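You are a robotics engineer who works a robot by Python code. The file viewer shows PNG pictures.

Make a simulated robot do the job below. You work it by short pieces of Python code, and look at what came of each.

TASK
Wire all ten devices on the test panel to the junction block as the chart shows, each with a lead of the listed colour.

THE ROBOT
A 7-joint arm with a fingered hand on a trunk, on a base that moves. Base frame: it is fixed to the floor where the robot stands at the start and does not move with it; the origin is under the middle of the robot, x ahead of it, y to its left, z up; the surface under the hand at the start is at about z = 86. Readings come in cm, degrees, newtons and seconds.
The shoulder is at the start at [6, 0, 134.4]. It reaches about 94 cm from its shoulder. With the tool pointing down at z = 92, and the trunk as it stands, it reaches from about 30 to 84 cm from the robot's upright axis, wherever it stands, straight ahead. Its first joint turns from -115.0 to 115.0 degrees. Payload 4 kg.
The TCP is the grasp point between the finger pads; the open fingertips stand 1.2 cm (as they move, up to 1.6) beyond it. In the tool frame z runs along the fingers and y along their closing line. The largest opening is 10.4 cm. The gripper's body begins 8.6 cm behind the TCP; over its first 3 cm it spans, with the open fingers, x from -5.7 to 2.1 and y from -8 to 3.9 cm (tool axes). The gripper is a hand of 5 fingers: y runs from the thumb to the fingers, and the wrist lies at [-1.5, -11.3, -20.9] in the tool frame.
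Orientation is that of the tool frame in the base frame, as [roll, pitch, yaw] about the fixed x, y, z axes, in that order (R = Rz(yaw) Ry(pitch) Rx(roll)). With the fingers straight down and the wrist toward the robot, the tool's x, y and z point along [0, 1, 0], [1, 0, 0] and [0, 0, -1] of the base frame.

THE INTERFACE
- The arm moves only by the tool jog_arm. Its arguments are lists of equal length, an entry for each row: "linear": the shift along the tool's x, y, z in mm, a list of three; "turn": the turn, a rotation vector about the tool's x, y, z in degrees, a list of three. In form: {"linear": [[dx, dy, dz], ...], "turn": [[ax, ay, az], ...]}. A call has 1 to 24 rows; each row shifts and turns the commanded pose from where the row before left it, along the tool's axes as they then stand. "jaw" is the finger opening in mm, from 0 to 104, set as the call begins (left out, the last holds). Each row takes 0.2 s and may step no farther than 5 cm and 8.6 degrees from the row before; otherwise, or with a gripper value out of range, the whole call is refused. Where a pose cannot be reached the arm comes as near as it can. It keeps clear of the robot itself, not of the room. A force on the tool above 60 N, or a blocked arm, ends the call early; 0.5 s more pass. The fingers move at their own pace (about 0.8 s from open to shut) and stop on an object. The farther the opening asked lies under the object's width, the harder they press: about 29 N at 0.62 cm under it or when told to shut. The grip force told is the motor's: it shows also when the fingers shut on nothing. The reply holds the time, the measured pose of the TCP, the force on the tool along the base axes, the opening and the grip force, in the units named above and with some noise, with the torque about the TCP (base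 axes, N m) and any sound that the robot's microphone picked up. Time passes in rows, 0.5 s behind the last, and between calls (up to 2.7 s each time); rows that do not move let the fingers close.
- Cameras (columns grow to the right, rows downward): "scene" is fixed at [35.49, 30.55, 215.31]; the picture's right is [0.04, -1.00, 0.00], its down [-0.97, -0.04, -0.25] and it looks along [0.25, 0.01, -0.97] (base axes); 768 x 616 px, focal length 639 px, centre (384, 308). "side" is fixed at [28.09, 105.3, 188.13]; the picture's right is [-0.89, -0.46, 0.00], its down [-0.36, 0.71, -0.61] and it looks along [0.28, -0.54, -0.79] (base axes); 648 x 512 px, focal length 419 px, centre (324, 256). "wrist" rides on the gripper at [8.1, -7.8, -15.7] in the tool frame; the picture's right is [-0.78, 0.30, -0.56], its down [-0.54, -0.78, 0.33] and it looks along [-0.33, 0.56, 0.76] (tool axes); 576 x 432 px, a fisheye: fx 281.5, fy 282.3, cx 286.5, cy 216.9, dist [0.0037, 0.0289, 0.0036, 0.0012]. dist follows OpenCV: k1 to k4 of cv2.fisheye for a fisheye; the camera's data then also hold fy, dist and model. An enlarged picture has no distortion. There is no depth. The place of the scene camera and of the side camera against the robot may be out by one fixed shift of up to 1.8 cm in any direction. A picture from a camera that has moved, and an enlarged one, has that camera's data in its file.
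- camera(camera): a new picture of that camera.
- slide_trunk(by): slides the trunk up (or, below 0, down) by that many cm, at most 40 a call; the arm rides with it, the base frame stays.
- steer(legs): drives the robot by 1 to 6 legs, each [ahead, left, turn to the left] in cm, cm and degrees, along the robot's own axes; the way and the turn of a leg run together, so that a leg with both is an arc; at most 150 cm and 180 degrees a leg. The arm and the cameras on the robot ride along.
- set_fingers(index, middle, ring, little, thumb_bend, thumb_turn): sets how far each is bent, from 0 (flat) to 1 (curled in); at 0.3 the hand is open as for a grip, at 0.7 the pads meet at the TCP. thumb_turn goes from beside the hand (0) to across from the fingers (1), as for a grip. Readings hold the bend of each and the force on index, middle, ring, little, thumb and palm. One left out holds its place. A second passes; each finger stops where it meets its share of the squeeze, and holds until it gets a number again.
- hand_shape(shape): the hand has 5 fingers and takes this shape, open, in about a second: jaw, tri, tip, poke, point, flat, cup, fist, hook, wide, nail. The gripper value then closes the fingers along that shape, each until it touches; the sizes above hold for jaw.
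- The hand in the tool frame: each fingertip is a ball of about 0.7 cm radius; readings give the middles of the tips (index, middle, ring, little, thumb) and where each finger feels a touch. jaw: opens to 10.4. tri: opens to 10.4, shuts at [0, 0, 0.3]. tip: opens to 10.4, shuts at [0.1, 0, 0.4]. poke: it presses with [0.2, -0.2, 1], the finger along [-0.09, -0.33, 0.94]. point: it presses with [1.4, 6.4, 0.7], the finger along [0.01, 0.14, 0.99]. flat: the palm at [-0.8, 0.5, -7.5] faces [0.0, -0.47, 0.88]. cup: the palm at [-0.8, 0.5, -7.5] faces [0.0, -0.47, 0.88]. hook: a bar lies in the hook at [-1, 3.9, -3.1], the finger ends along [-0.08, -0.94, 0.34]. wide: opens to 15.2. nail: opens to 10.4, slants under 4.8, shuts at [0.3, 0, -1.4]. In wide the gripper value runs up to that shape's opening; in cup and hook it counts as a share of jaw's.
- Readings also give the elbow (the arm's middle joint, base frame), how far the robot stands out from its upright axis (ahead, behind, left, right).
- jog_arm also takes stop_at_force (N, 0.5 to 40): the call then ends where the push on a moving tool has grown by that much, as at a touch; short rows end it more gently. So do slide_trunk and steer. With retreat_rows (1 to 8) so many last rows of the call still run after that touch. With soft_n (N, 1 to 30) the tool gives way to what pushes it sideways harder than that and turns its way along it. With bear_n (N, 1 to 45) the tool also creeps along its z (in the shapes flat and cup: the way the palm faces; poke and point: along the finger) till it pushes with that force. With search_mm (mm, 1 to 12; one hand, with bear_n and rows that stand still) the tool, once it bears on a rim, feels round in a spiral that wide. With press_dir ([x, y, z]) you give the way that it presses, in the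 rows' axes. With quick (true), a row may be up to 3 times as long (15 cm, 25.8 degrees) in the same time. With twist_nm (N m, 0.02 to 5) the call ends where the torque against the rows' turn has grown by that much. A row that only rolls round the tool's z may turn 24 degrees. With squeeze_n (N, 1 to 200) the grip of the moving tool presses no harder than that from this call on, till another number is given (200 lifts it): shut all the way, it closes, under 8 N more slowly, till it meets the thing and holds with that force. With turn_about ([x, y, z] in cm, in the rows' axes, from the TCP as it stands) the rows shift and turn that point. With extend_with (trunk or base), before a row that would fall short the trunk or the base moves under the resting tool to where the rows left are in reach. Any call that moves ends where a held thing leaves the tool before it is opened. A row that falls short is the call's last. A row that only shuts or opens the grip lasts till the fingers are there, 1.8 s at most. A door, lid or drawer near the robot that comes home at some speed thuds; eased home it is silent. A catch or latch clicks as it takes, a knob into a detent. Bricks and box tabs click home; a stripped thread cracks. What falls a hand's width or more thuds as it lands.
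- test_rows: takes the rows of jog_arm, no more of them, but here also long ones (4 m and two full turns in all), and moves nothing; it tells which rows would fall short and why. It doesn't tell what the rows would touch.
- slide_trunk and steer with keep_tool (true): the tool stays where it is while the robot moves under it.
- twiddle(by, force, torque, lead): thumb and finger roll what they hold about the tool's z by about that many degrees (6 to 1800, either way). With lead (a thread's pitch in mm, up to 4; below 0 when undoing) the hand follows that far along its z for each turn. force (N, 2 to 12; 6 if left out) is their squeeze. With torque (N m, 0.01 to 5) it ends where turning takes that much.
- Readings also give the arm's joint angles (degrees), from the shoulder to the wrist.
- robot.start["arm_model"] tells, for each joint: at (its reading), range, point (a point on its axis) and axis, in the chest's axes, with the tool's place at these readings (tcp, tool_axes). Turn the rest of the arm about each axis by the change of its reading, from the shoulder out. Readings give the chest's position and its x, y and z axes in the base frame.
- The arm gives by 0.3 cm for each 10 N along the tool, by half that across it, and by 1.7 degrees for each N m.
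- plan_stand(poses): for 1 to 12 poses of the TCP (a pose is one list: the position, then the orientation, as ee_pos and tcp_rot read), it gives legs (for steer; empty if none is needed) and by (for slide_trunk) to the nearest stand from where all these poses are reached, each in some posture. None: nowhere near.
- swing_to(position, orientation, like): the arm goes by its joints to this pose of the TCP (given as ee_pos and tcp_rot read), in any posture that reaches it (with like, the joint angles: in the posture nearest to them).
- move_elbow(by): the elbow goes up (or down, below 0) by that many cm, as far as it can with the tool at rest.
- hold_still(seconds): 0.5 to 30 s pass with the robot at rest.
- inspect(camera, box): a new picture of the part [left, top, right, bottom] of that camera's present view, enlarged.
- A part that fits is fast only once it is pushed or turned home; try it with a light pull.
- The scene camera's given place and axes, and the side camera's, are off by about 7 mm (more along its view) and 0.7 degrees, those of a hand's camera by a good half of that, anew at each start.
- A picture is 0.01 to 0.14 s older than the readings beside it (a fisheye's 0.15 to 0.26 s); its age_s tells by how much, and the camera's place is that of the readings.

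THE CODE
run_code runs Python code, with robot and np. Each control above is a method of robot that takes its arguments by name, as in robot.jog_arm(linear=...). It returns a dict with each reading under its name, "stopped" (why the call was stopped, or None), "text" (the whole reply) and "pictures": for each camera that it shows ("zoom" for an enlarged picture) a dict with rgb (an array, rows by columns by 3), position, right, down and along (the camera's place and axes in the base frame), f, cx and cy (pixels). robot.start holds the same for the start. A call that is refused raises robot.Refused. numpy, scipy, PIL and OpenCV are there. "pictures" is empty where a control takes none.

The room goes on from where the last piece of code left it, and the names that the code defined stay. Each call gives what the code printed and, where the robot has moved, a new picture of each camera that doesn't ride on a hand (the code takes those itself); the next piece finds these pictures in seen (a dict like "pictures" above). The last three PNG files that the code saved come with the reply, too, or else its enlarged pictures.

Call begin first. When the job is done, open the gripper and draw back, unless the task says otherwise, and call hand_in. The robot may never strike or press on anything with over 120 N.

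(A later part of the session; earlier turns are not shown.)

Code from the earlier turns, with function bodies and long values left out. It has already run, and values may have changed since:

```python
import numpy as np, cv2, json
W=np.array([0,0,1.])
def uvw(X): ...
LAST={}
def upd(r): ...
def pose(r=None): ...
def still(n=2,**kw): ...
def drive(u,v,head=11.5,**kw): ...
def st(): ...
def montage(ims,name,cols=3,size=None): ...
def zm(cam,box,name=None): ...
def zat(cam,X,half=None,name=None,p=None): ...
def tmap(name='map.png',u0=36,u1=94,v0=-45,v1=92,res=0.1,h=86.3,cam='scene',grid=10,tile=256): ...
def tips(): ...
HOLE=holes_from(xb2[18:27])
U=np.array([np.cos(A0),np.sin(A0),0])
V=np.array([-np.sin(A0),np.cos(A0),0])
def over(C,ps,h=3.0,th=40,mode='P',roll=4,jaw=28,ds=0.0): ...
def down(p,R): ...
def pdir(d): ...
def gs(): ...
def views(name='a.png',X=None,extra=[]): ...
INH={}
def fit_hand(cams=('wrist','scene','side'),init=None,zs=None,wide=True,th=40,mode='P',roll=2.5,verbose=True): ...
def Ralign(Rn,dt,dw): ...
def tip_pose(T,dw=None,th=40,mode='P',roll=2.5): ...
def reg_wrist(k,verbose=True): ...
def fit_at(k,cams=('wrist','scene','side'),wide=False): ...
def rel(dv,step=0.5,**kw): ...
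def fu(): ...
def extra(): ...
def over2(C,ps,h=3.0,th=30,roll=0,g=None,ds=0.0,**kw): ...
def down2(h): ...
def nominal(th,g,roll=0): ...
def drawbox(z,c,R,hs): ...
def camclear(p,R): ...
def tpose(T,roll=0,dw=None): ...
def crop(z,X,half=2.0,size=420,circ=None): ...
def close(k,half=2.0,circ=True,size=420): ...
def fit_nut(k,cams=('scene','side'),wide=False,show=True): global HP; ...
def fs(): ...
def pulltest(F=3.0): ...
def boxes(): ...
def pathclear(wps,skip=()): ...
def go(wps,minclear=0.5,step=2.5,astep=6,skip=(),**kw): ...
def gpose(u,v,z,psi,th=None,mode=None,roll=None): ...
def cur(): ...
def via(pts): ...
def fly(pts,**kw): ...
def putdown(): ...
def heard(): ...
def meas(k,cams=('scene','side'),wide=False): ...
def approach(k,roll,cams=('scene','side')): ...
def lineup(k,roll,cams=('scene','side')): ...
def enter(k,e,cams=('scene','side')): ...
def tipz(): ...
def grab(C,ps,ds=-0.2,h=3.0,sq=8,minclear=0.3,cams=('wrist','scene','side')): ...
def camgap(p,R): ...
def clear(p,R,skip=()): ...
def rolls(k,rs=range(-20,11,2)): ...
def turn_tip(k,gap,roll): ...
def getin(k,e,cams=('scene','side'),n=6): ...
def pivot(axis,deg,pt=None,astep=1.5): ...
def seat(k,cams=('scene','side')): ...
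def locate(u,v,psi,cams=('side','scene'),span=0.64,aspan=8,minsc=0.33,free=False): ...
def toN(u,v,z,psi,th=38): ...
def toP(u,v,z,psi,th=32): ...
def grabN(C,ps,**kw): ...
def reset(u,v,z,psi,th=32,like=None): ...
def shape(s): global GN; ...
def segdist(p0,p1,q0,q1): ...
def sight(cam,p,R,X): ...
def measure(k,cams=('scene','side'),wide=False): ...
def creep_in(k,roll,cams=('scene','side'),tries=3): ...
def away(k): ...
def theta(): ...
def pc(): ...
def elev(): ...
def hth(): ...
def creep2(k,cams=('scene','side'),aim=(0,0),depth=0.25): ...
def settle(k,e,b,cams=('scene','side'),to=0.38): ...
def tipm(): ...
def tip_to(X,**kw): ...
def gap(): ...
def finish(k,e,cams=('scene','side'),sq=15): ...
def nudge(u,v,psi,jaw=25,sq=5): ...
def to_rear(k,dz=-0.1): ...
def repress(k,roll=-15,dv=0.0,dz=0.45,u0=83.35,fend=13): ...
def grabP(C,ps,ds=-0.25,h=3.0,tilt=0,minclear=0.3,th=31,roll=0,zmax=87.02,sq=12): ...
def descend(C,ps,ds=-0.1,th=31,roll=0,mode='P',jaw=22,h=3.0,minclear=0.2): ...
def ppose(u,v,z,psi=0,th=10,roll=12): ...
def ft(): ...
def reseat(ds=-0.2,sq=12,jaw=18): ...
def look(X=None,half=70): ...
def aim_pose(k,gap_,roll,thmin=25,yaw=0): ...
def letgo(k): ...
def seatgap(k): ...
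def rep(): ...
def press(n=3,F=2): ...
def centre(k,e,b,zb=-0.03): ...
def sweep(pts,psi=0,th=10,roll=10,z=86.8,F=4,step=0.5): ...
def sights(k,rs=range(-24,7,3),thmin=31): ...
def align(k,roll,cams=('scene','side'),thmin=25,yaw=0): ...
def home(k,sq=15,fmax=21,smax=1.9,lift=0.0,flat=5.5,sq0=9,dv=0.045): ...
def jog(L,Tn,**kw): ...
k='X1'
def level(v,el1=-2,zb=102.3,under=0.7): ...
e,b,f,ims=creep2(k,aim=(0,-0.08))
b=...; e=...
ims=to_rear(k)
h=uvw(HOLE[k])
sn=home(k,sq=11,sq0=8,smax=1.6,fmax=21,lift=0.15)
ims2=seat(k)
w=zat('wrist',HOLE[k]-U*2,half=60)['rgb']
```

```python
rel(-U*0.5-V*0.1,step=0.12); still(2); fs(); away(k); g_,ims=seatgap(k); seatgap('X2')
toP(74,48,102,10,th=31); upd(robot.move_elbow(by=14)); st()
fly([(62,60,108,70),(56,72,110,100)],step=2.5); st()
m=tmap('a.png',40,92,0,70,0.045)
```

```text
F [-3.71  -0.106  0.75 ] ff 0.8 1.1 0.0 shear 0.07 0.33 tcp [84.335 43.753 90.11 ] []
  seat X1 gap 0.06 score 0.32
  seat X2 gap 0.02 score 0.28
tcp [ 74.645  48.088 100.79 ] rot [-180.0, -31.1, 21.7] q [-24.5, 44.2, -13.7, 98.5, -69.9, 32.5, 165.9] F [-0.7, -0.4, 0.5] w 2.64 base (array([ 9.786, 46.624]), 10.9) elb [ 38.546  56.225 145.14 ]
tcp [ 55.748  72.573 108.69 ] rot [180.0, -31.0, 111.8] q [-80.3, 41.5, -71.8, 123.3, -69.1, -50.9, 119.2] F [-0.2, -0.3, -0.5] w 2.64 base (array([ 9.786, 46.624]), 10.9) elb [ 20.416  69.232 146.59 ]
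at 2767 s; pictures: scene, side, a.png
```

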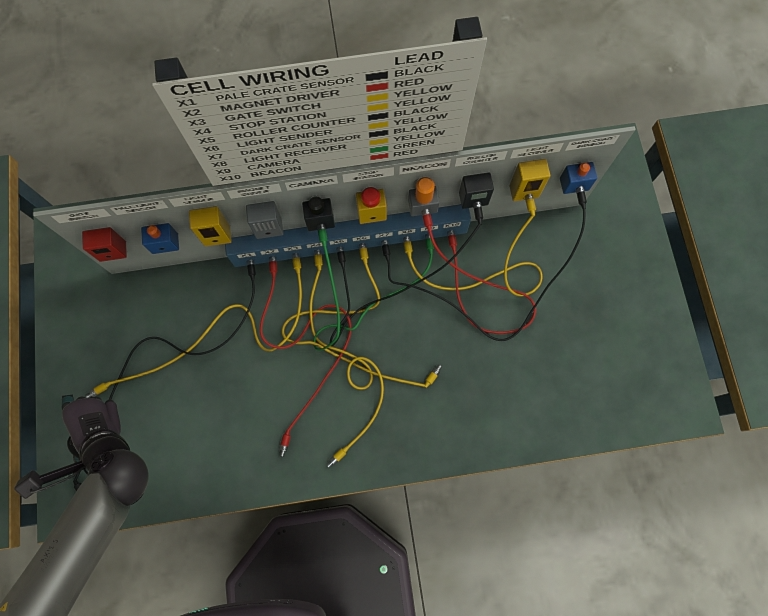

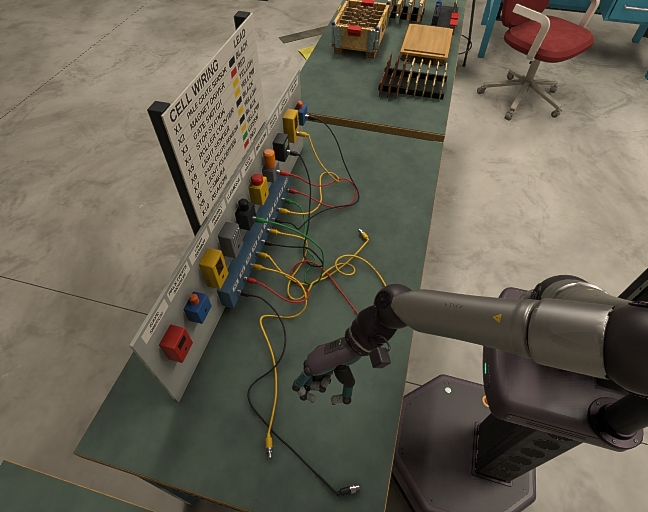

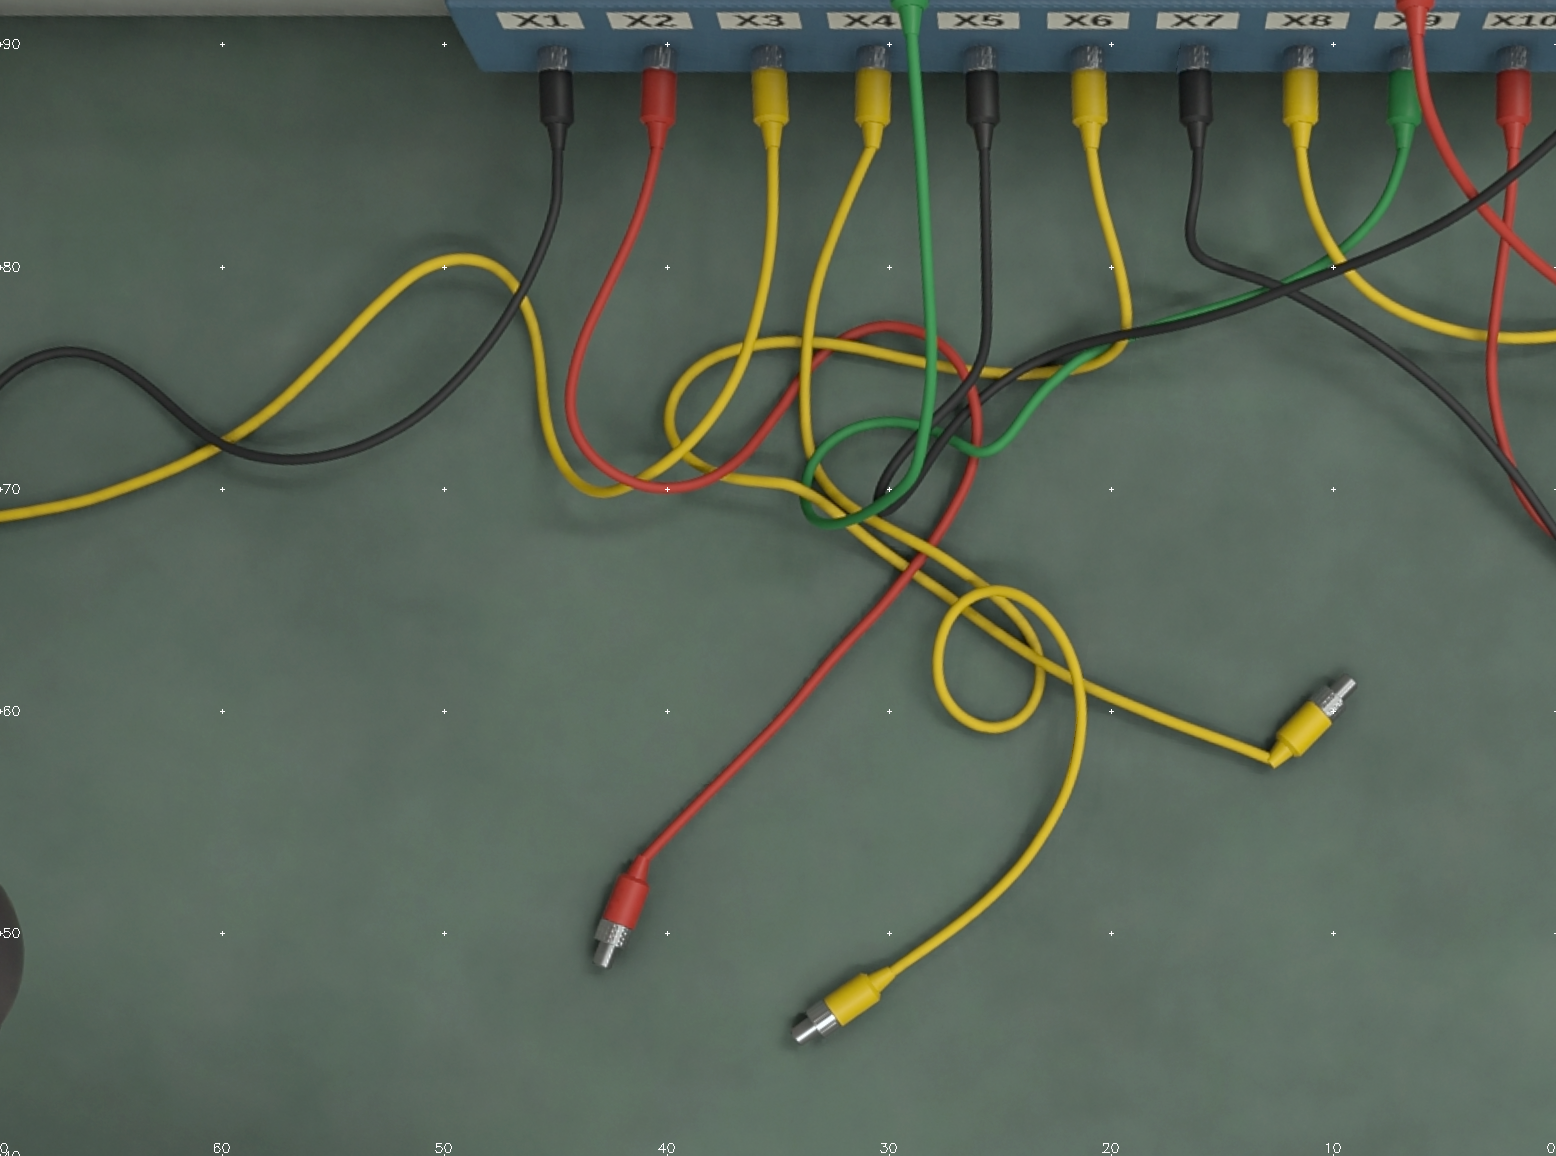

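```python
C,ps,ims0=locate(51.5,41.9,162,cams=('scene',))
still(3,jaw=24,squeeze_n=8); drive(10,42)
fly([(54,52,102,135),(51.7,41.9,96,ps)],step=2.5)
ims=grabP(C,ps,ds=-0.25,th=31,roll=0); montage(ims0+ims,'a.png',4); st()
```

```text
plug [51.418 41.756 86.65 ] psi 158.7 el 0.0 score 0.59
pressed z 86.62 86.78 [0.5, 0.1, 0.0, 0.0, 2.2, 0.0] 1 off [ 0.02 -0.02]
closed z 86.62 86.78 gap 2.60 [6.2, 0.0, 0.0, 0.1, 5.4, 0.1]
lifted gap 2.43 [5.3, 0.0, 0.0, 0.1, 5.4, 0.1] [ 0.2 -0.3 -0.5]
plug axis above tips -0.09 psi 157.6 el -6.6 [0.46, 0.45, 0.4] theta 37.9
tcp [51.216 41.964 87.1  ] rot [-179.9, -31.3, 170.7] q [-17.5, 77.2, -49.0, 95.4, -97.0, -95.4, 50.6] F [0.3, -0.3, -0.5] w 0.97 base (array([10.045, 42.178]), 10.8) elb [ 48.959  51.535 127.41 ]
at 2783 s; pictures: scene, side, a.png
```

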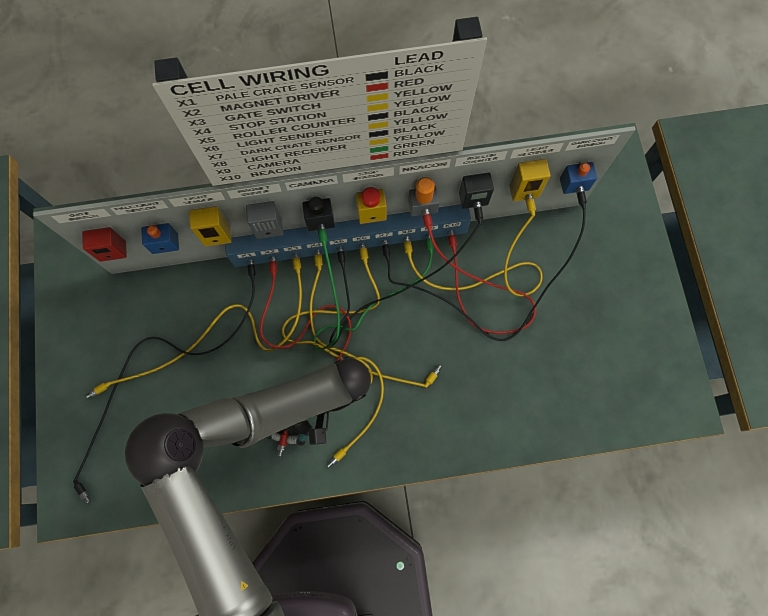

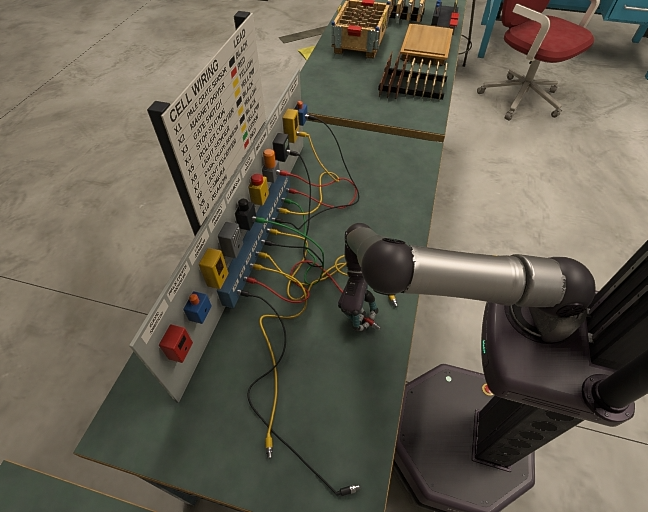

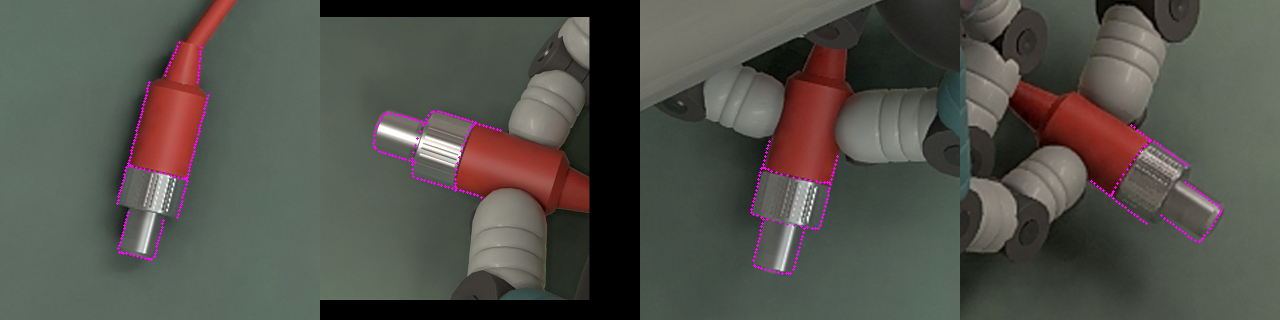

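```python
k='MAGNET'
still(3,jaw=0,squeeze_n=15); rep()
for p_ in [(49,44,89.5,150),(46.5,47,90.5,140),(50,49,96,110),(57,47,102,75),(66,43,105,35)]:
    fly([p_],step=1.0,astep=5); rep()
    if gap()<2.2 or np.linalg.norm(fu())>3: break
z1=zm('side',[240,215,390,333]); z2=zm('scene',[210,250,450,442])
montage([cv2.resize(z1['rgb'],(900,712)),cv2.resize(z2['rgb'],(890,712))],'a.png',2)
```

```text
[51.7 41.7 88.4] [ 0.2 -0.3 -0.1] 6.1 6.2 2.43
[48.8 43.9 89.5] [ 0.3 -0.6 -0.4] 6.2 6.3 2.43
[46.8 46.9 90.6] [ 1.8 -1.3  0.6] 6.3 6.5 2.43
[49.8 49.  95.9] [ 2.  -1.2 -0.3] 12.7 12.1 2.37
[ 57.1  47.2 101.9] [-0.4 -0.1 -0.8] 6.6 6.5 2.5
[ 65.9  43.  105.3] [-0.3  0.8 -0.7] 5.7 5.4 2.56
at 2795 s; pictures: scene, side, a.png
```

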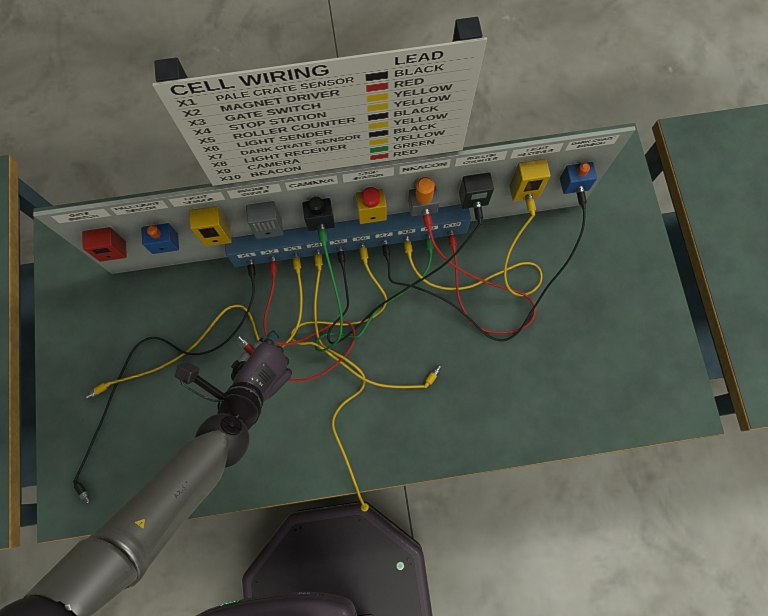

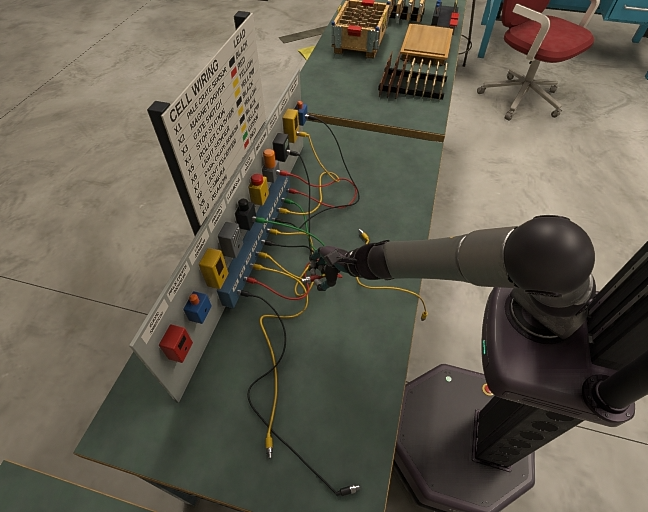

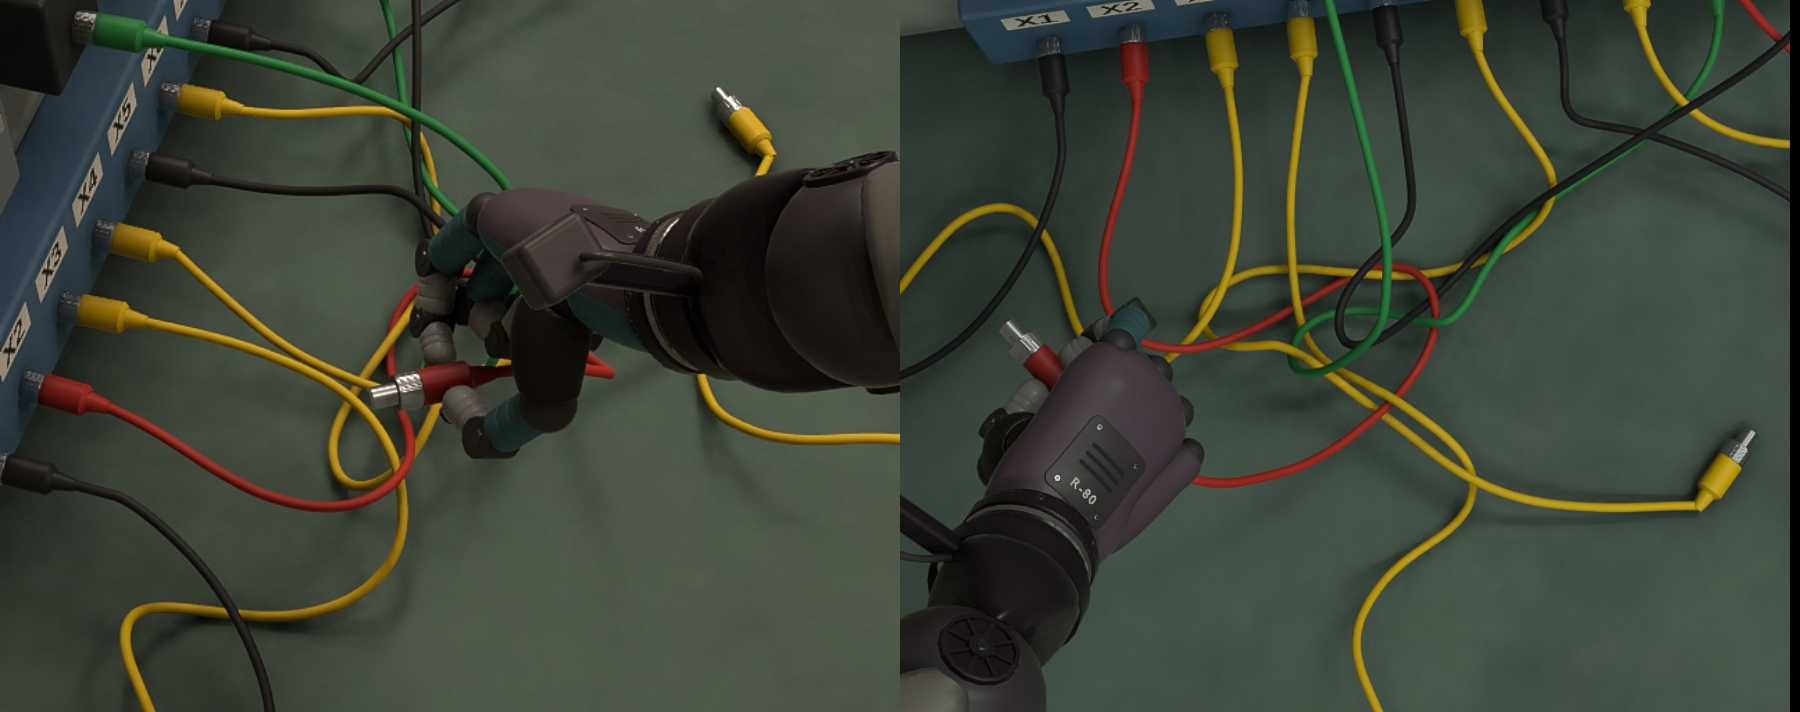

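```python
for p_ in [(73,40,105,10),(79,38.2,104.3,0)]:
    fly([p_],step=1.0,astep=5); rep()
st()
ims=fit_hand(('wrist','scene','side'),init=(INH['c'],INH['d']),wide=True); print(theta(),pc(),tipm()); print(rolls(k,range(-24,11,3))); sights(k,thmin=25)
z1=zm('side',[240,215,440,373])
montage(ims+[cv2.resize(z1['rgb'],(900,712))],'a.png',2)
```

```text
[ 73.   39.7 104.9] [ 0.9  0.  -0.3] 6.0 5.9 2.56
[ 79.2  38.3 104.4] [-0.6 -0.2 -1.1] 5.8 5.7 2.47
tcp [ 79.685  38.245 103.06 ] rot [180.0, -30.9, 11.6] q [-37.7, 56.3, -44.9, 84.9, -14.6, 30.1, 126.5] F [-0.5, -0.3, -1.1] w 0.91 base (array([10.045, 42.178]), 10.8) elb [ 39.722  59.423 139.08 ]
in hand c [ 0.271 -0.136 -1.085] d [ 0.891 -0.067  0.449] tip [ 82.526  38.584 104.361] psi 3.7 el 4.2 [0.55, 0.62, 0.65]
26.716858190896716 [ 79.361  38.381 104.13 ] [ 79.159  38.306 104.446]
[(-24, 2.53, 0.8), (-21, 2.56, 0.8), (-18, 2.74, 0.8), (-15, 2.96, 0.8), (-12, 3.18, 0.8), (-9, 3.41, 0.8), (-6, 3.63, 0.8), (-3, 3.89, 0.8), (0, 3.93, 0.8), (3, 3.93, 0.8), (6, 3.93, 0.8), (9, 3.93, 0.8)]
-24 1.8 3.0 | -21 1.8 2.7 | -18 1.3 2.4 | -15 0.8 2.1 | -12 0.4 1.9 | -9 0.1 1.7 | -6 -0.5 1.6 | -3 -0.2 1.4 | 0 -0.3 1.4 | 3 -0.1 1.4 | 6 0.3 1.4 |
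at 2799 s; pictures: scene, side, a.png
```

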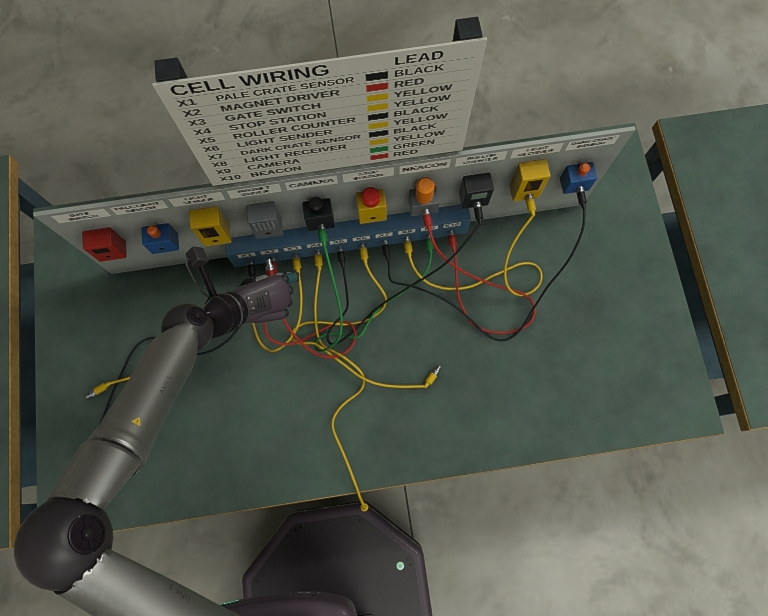

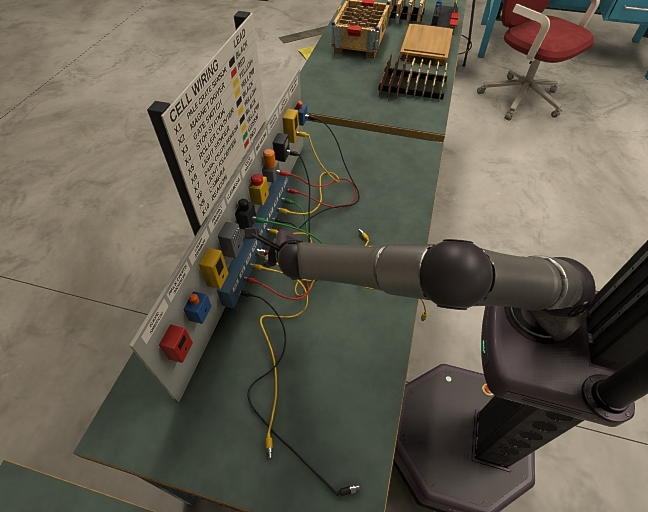

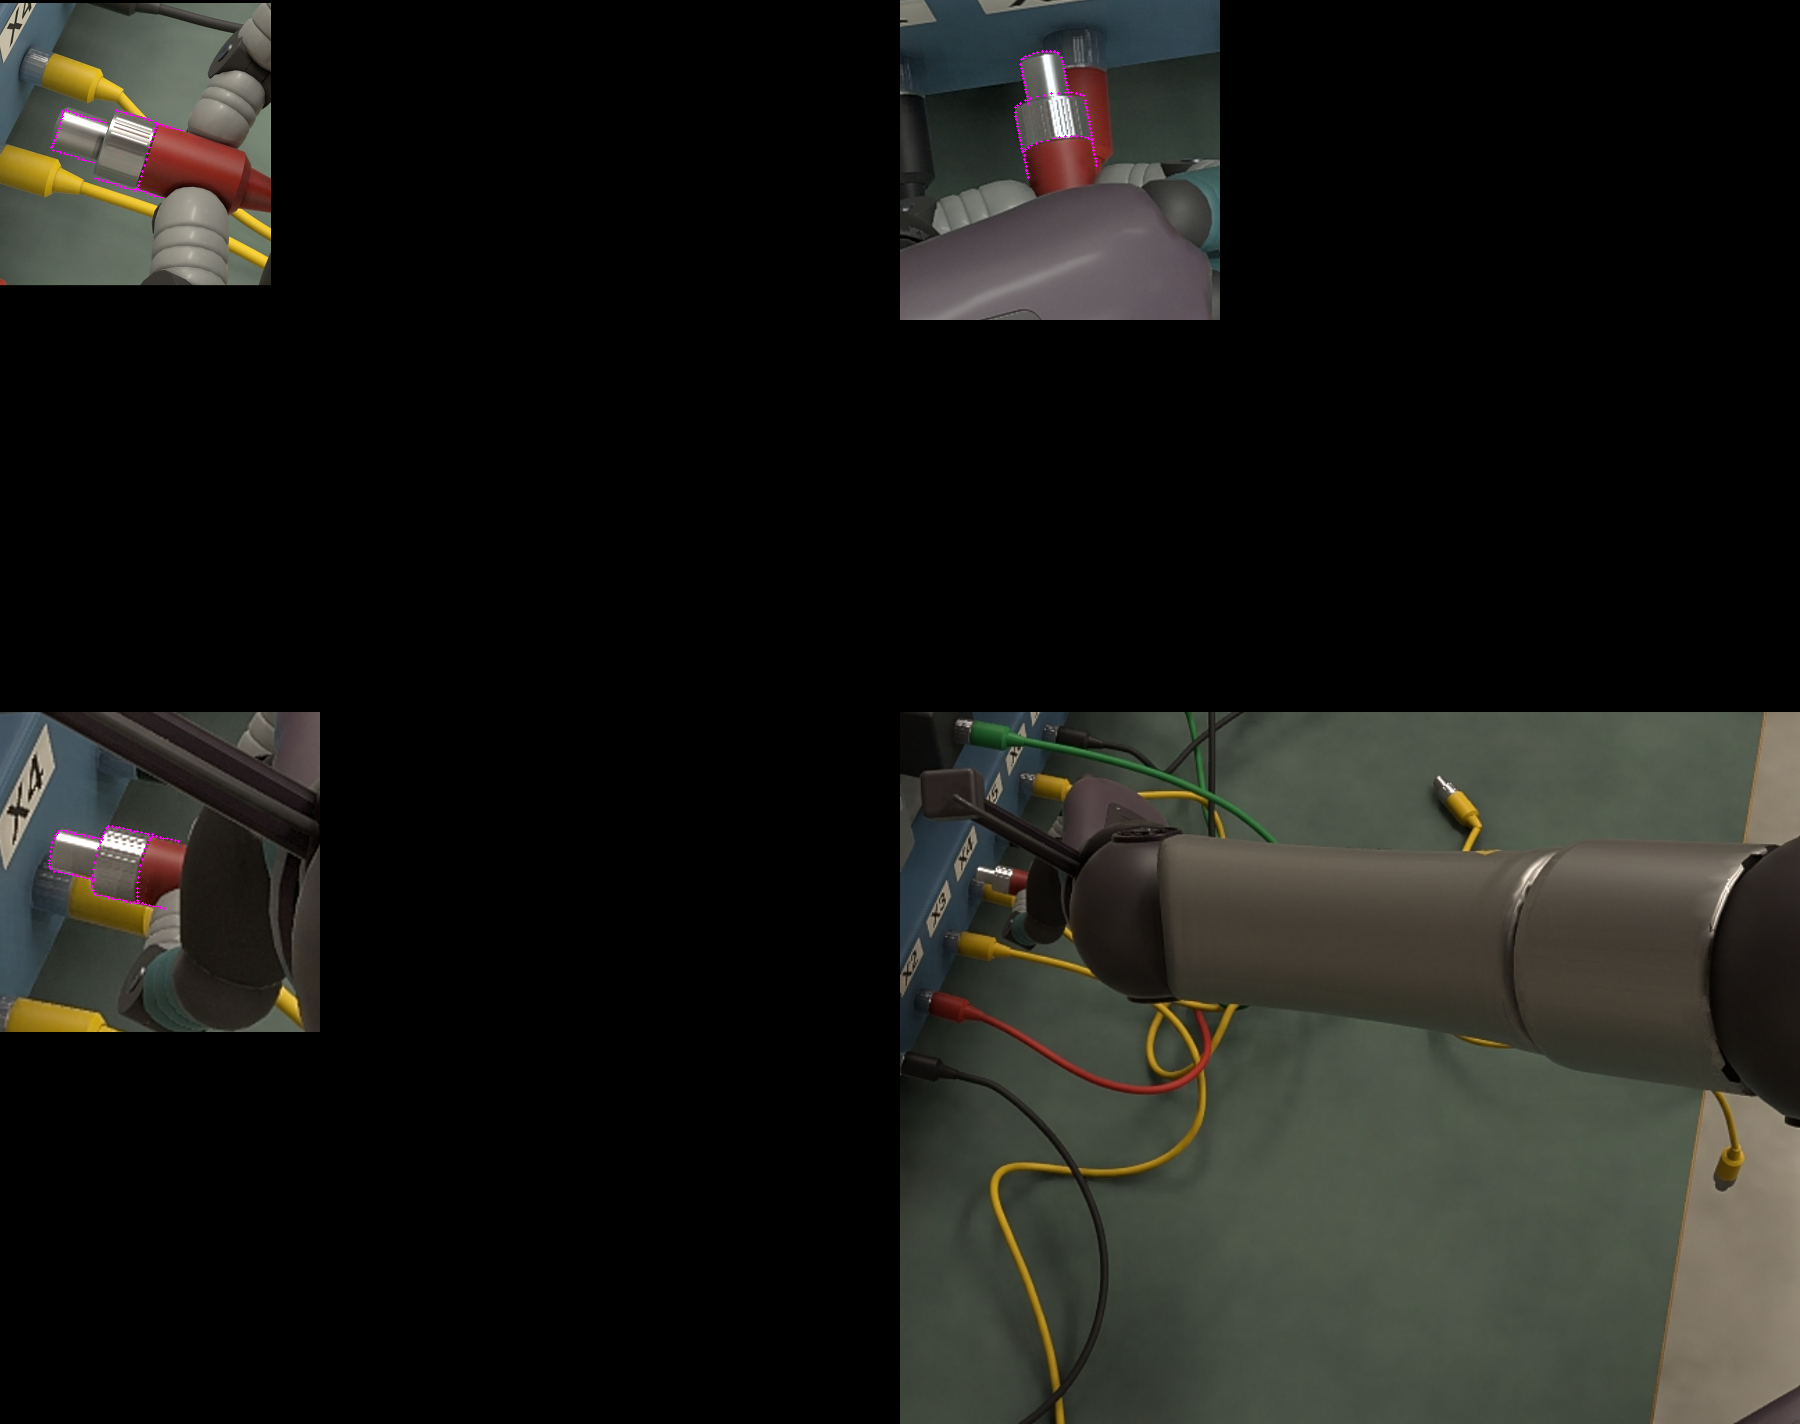

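```python
ims=align(k,-18,thmin=21,yaw=0); rep(); st(); print(camgap(pose()[0]+U*3.2,pose()[1]))
montage(ims+close(k,size=320),'a.png',3)
```

```text
final (1.1, 'thT', 'MAGNET')
  tip-hole [-2.42  0.1   0.4 ] dir -0.1 5.1 [0.53, 0.46]
  theta 22.2 gap 2.39 [-0.3 -0.1 -0.4]
  tip-hole [-1.52  0.03  0.01] dir 0.5 1.5 [0.44, 0.42]
  theta 20.8 hand 23.5
[ 82.9  38.  104.2] [-0.7  0.2 -0.4] 5.9 6.0 2.54
tcp [ 83.176  37.498 102.86 ] rot [160.6, -21.9, 16.8] q [-36.9, 69.9, -49.0, 64.8, -17.8, 51.6, 123.8] F [0.4, 0.1, 0.0] w 0.95 base (array([10.045, 42.178]), 10.8) elb [ 42.688  61.062 131.73 ]
(1.64, 'panel')
at 2804 s; pictures: scene, side, a.png
```

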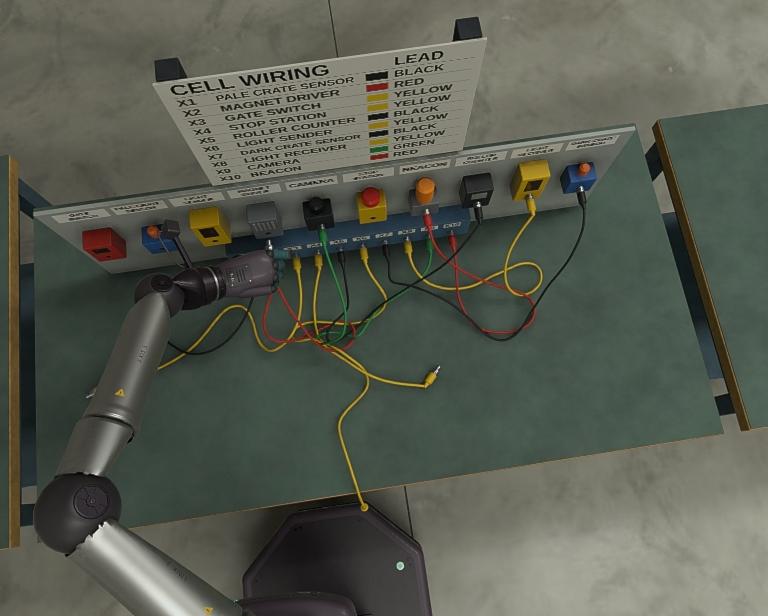

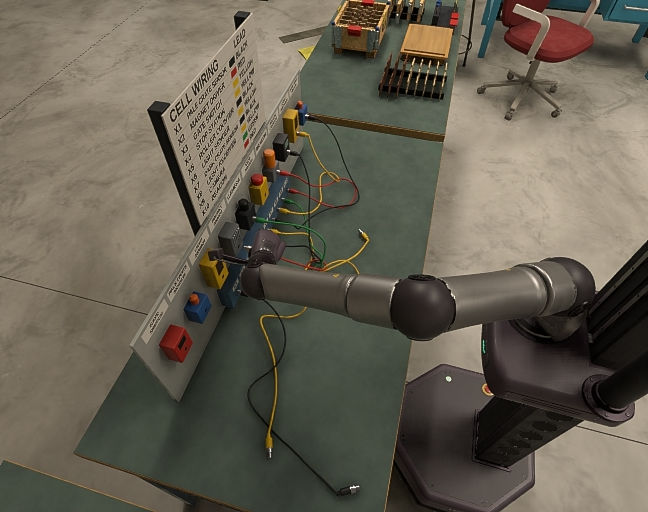

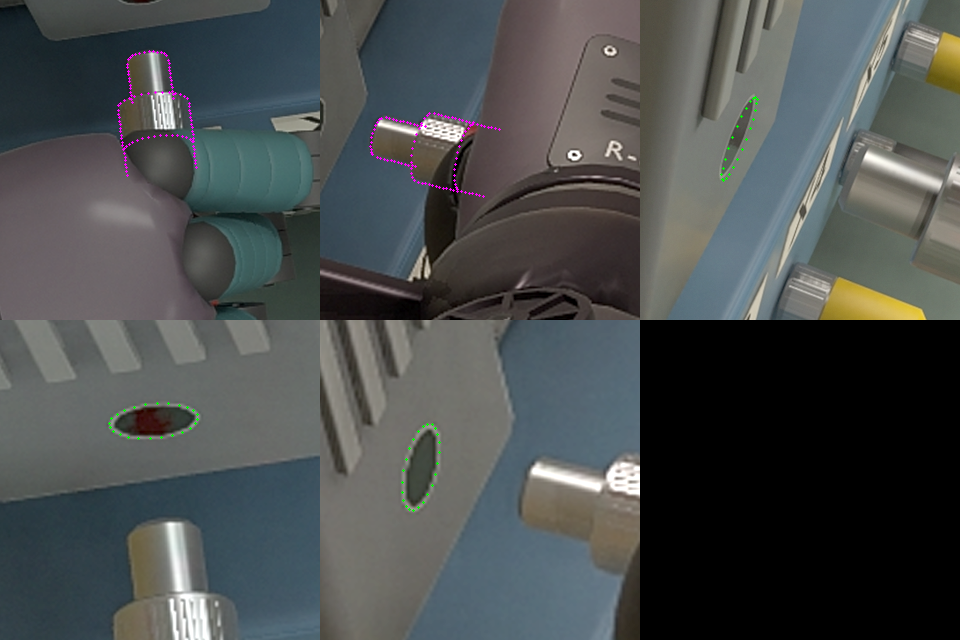

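```python
e,b,f,ims=creep2(k,aim=(0,-0.07)); rep(); montage(ims+close(k,size=320),'b.png',3)
```

```text
tip-hole [-1.52  0.04  0.02] dir 0.5 1.8 [0.45, 0.42]
  tip-hole [-0.92  0.04  0.03] dir 0.7 2.6 [0.47, 0.4]
  tip-hole [-0.55  0.06 -0.07] dir 1.1 3.4 [0.47, 0.39]
  tip-hole [-0.32  0.09 -0.03] dir 2.0 4.0 [0.45, 0.4]
  tip-hole [-0.12 -0.01  0.  ] dir 2.6 3.7 [0.44, 0.38]
  tip-hole [-0.04 -0.01 -0.11] dir 1.4 5.7 [0.45, 0.42]
 F [-1.8 -0.6 -0.7] tip-hole [ 0.246  0.002 -0.192] body [-0.099 -0.583] dir 1.8 7.0 7.1 [0.37, 0.36]
[ 84.5  37.8 103.9] [-1.8 -0.6 -0.7] 8.2 7.9 2.36
at 2814 s; pictures: scene, side, b.png
```

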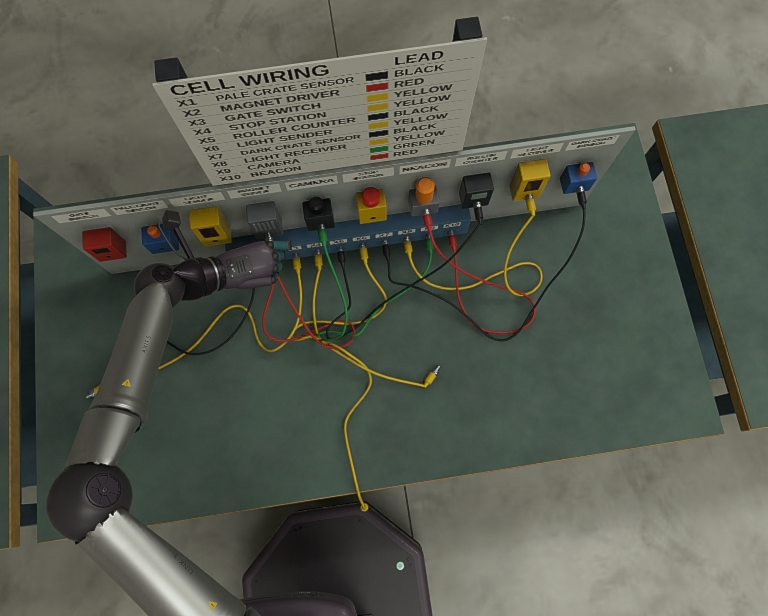

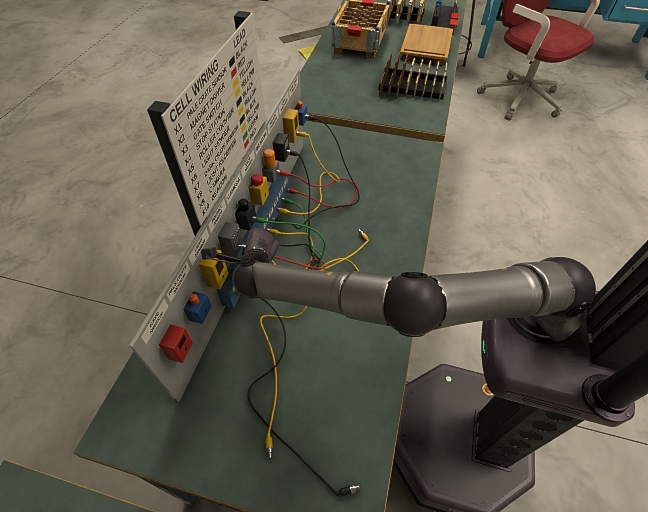

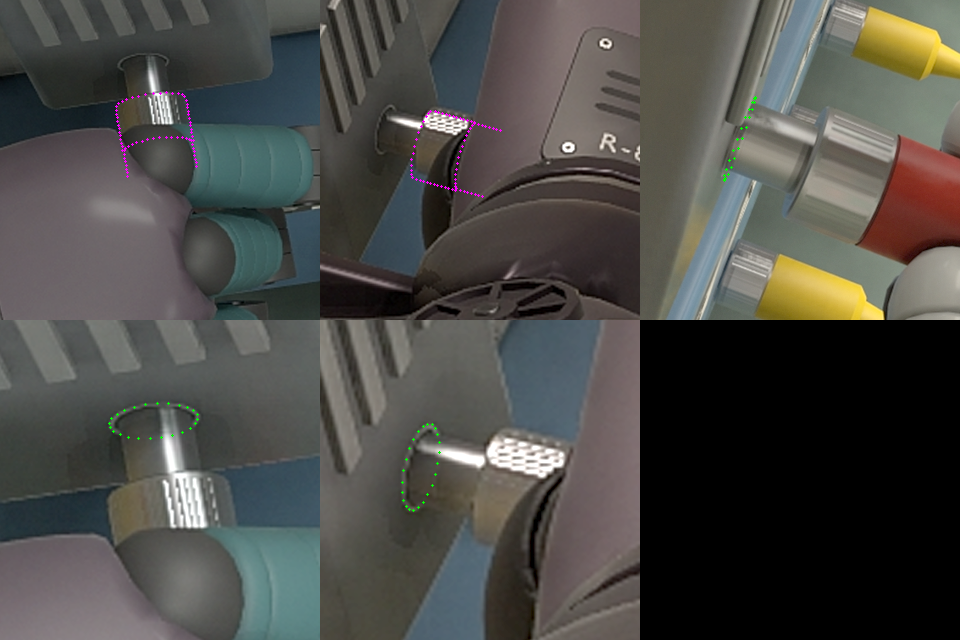

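```python
rel(U*0.12+W*0.15+V*0.08,step=0.05); still(3); fs(); e,b,ims=fit_nut(k)
rel(U*0.12+W*0.15,step=0.05); still(3); fs(); e,b,ims=fit_nut(k); print(tipm(),gap())
montage(ims+close(k,size=320),'b.png',3)
```

```text
F [-2.77  -0.649 -1.05 ] ff 12.6 12.2 0.0 shear 0.06 0.57 tcp [ 84.994  37.446 102.83 ] []
tip-hole [ 0.305 -0.06  -0.196] body [ 0.017 -0.44 ] dir -1.4 4.4 4.4 [0.36, 0.35]
F [-3.126 -0.442 -1.08 ] ff 12.5 12.3 0.1 shear 0.06 0.57 tcp [ 84.962  37.392 102.85 ] []
tip-hole [ 0.342 -0.059 -0.196] body [ 0.008 -0.405] dir -1.2 3.8 3.8 [0.34, 0.35]
[ 84.64   37.959 104.229] 2.391484894370023
at 2818 s; pictures: scene, side, b.png
```

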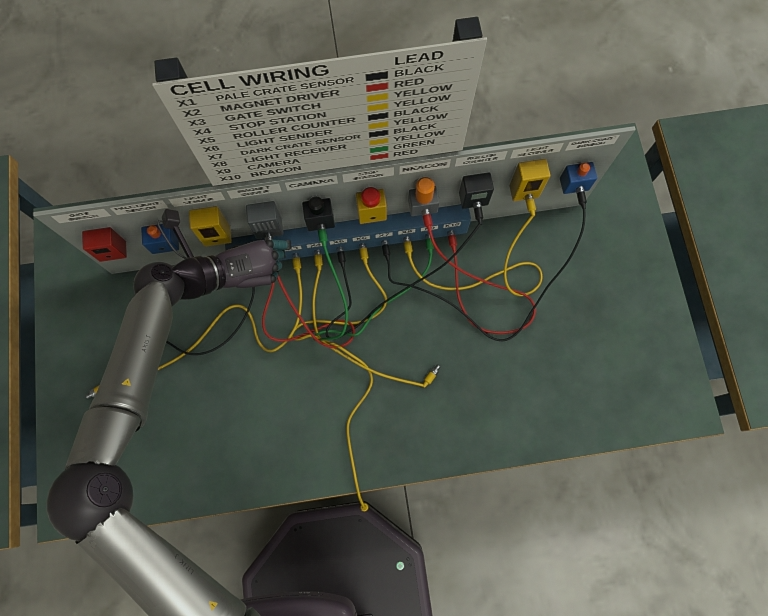

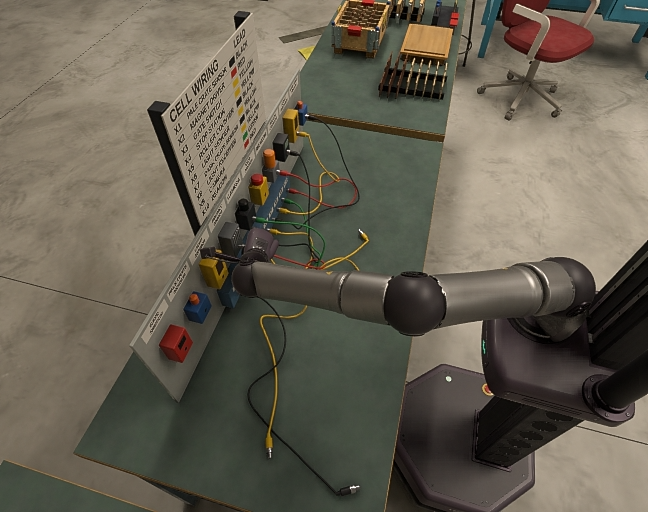

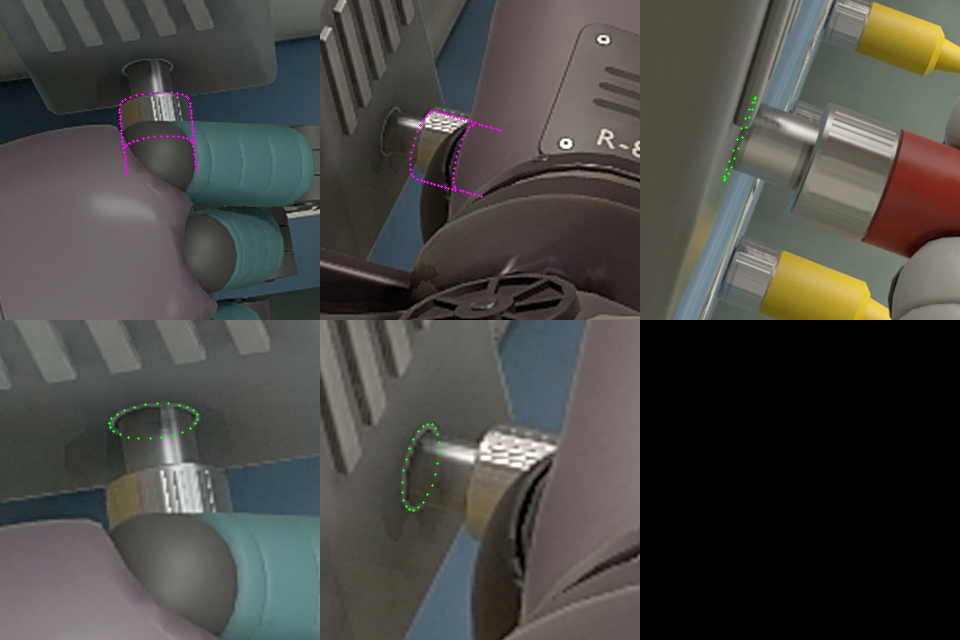

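```python
sn=home(k,sq=15,sq0=14,fmax=20,smax=1.8,lift=0.2); print('snap',sn,tipm())
ims2=seat(k)
w=zat('wrist',HOLE[k]-U*2,half=60)['rgb']
montage([cv2.resize(w,(426,320))]+ims2+close(k,size=320),'a.png',3)
```

```text
push -4.2/-0.3/-1.6(2.36) -5.0/0.1/-1.6(2.42) -7.7/-0.6/-1.7(2.42) -9.0/-0.5/-1.6(2.42) -10.6/-1.0/-1.6(2.42) -11.1/-0.9/-1.2(2.42) -11.2/-0.9/-1.3(2.42) -10.9/-1.3/-1.1(2.30) -10.9/-1.4/-0.9(2.30) -11.0/-2.4/-0.8(2.43) -10.9/-2.9/-0.5(2.43) -11.4/-2.8/-1.3(2.43) -7.3/-4.4/-1.0(2.57)
F [-7.346 -4.426 -0.97 ] ff 14.7 10.4 0.1 shear 0.10 0.70 tcp [ 86.995  37.735 103.23 ] []
snap False [ 86.841  38.223 104.538]
  seat MAGNET gap -0.34 score 0.11
at 2838 s; pictures: scene, side, a.png
```

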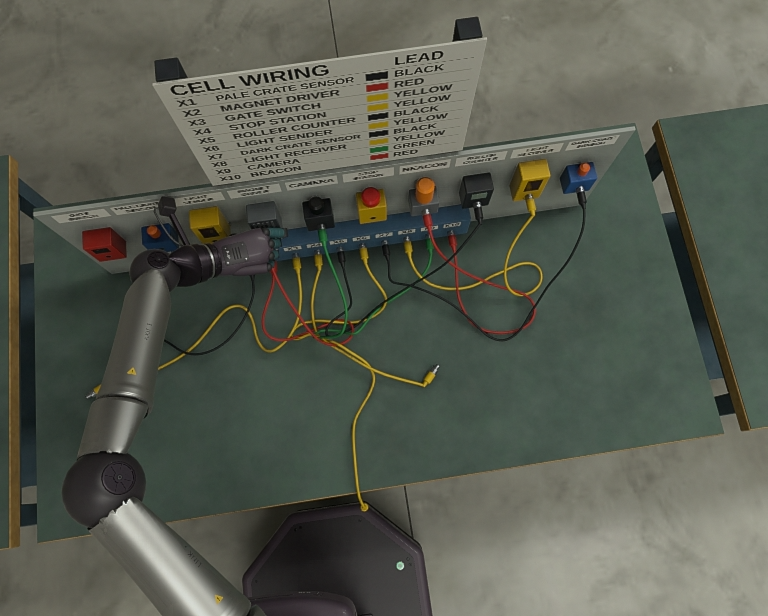

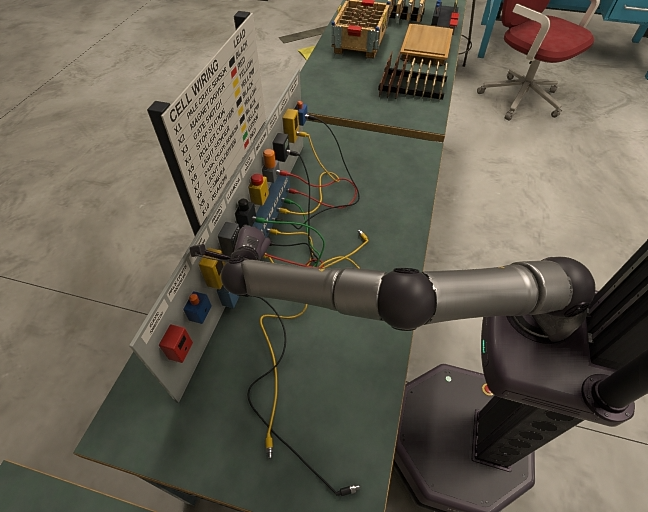

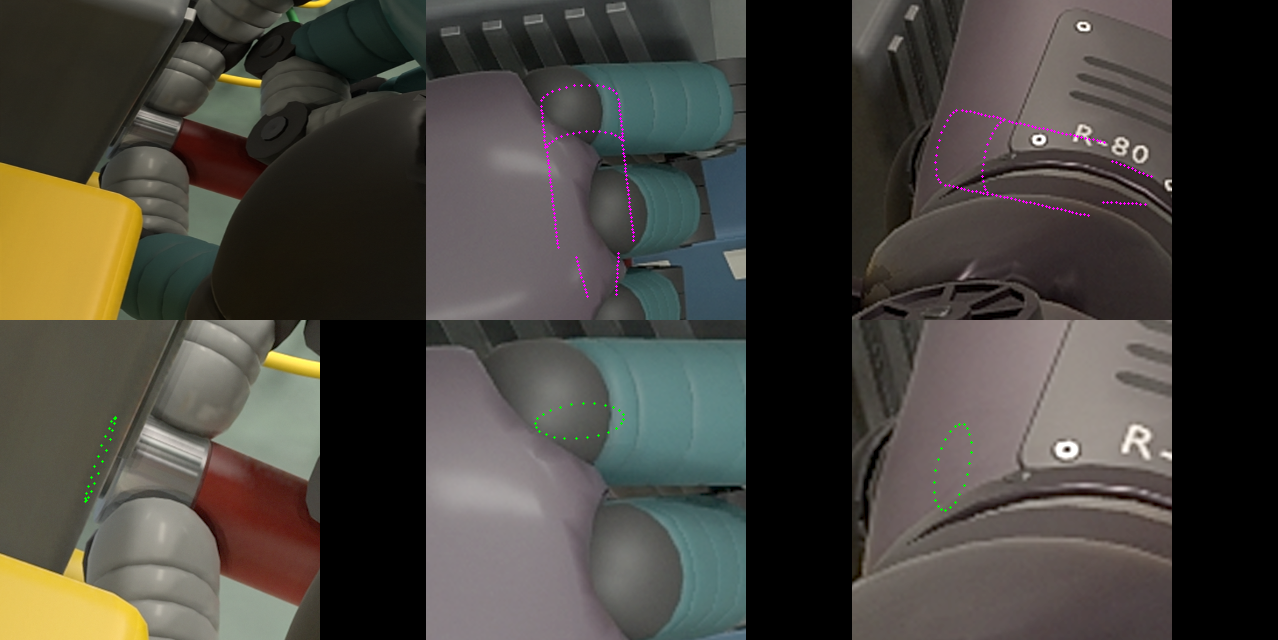

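```python
rel(-U*0.2-V*0.15,step=0.06); still(3); fs()
still(4,jaw=19,squeeze_n=8); fs(); print(LAST['finger forces'])
h=uvw(HOLE[k])
tip_to([85.0,h[1],h[2]+0.2],step=0.3); tip_to([83.3,h[1],h[2]-0.2],step=0.3); still(2); print(tips()[[0,4]].round(2)); fs()
ims=seat(k)+[cv2.resize(zat('wrist',HOLE[k]-U*3,half=60)['rgb'],(426,320))]
montage(ims+close(k,size=320),'a.png',3)
```

```text
F [-1.846 -3.518 -1.05 ] ff 15.9 12.3 0.1 shear 0.26 0.80 tcp [ 86.838  37.573 103.22 ] []
F [-0.738 -0.306 -0.48 ] ff 0.0 0.0 0.0 shear -0.07 0.79 tcp [ 86.894  37.694 103.23 ] []
[0.0, 0.0, 0.0, 0.1, 0.0, 0.1]
[[ 83.35  36.55 104.32]
 [ 83.42  39.83 103.54]]
F [-0.276 -0.198 -0.04 ] ff 0.0 0.1 0.0 shear -0.07 0.78 tcp [ 83.613  37.734 102.65 ] []
  seat MAGNET gap 0.32 score 0.39
at 2846 s; pictures: scene, side, a.png
```

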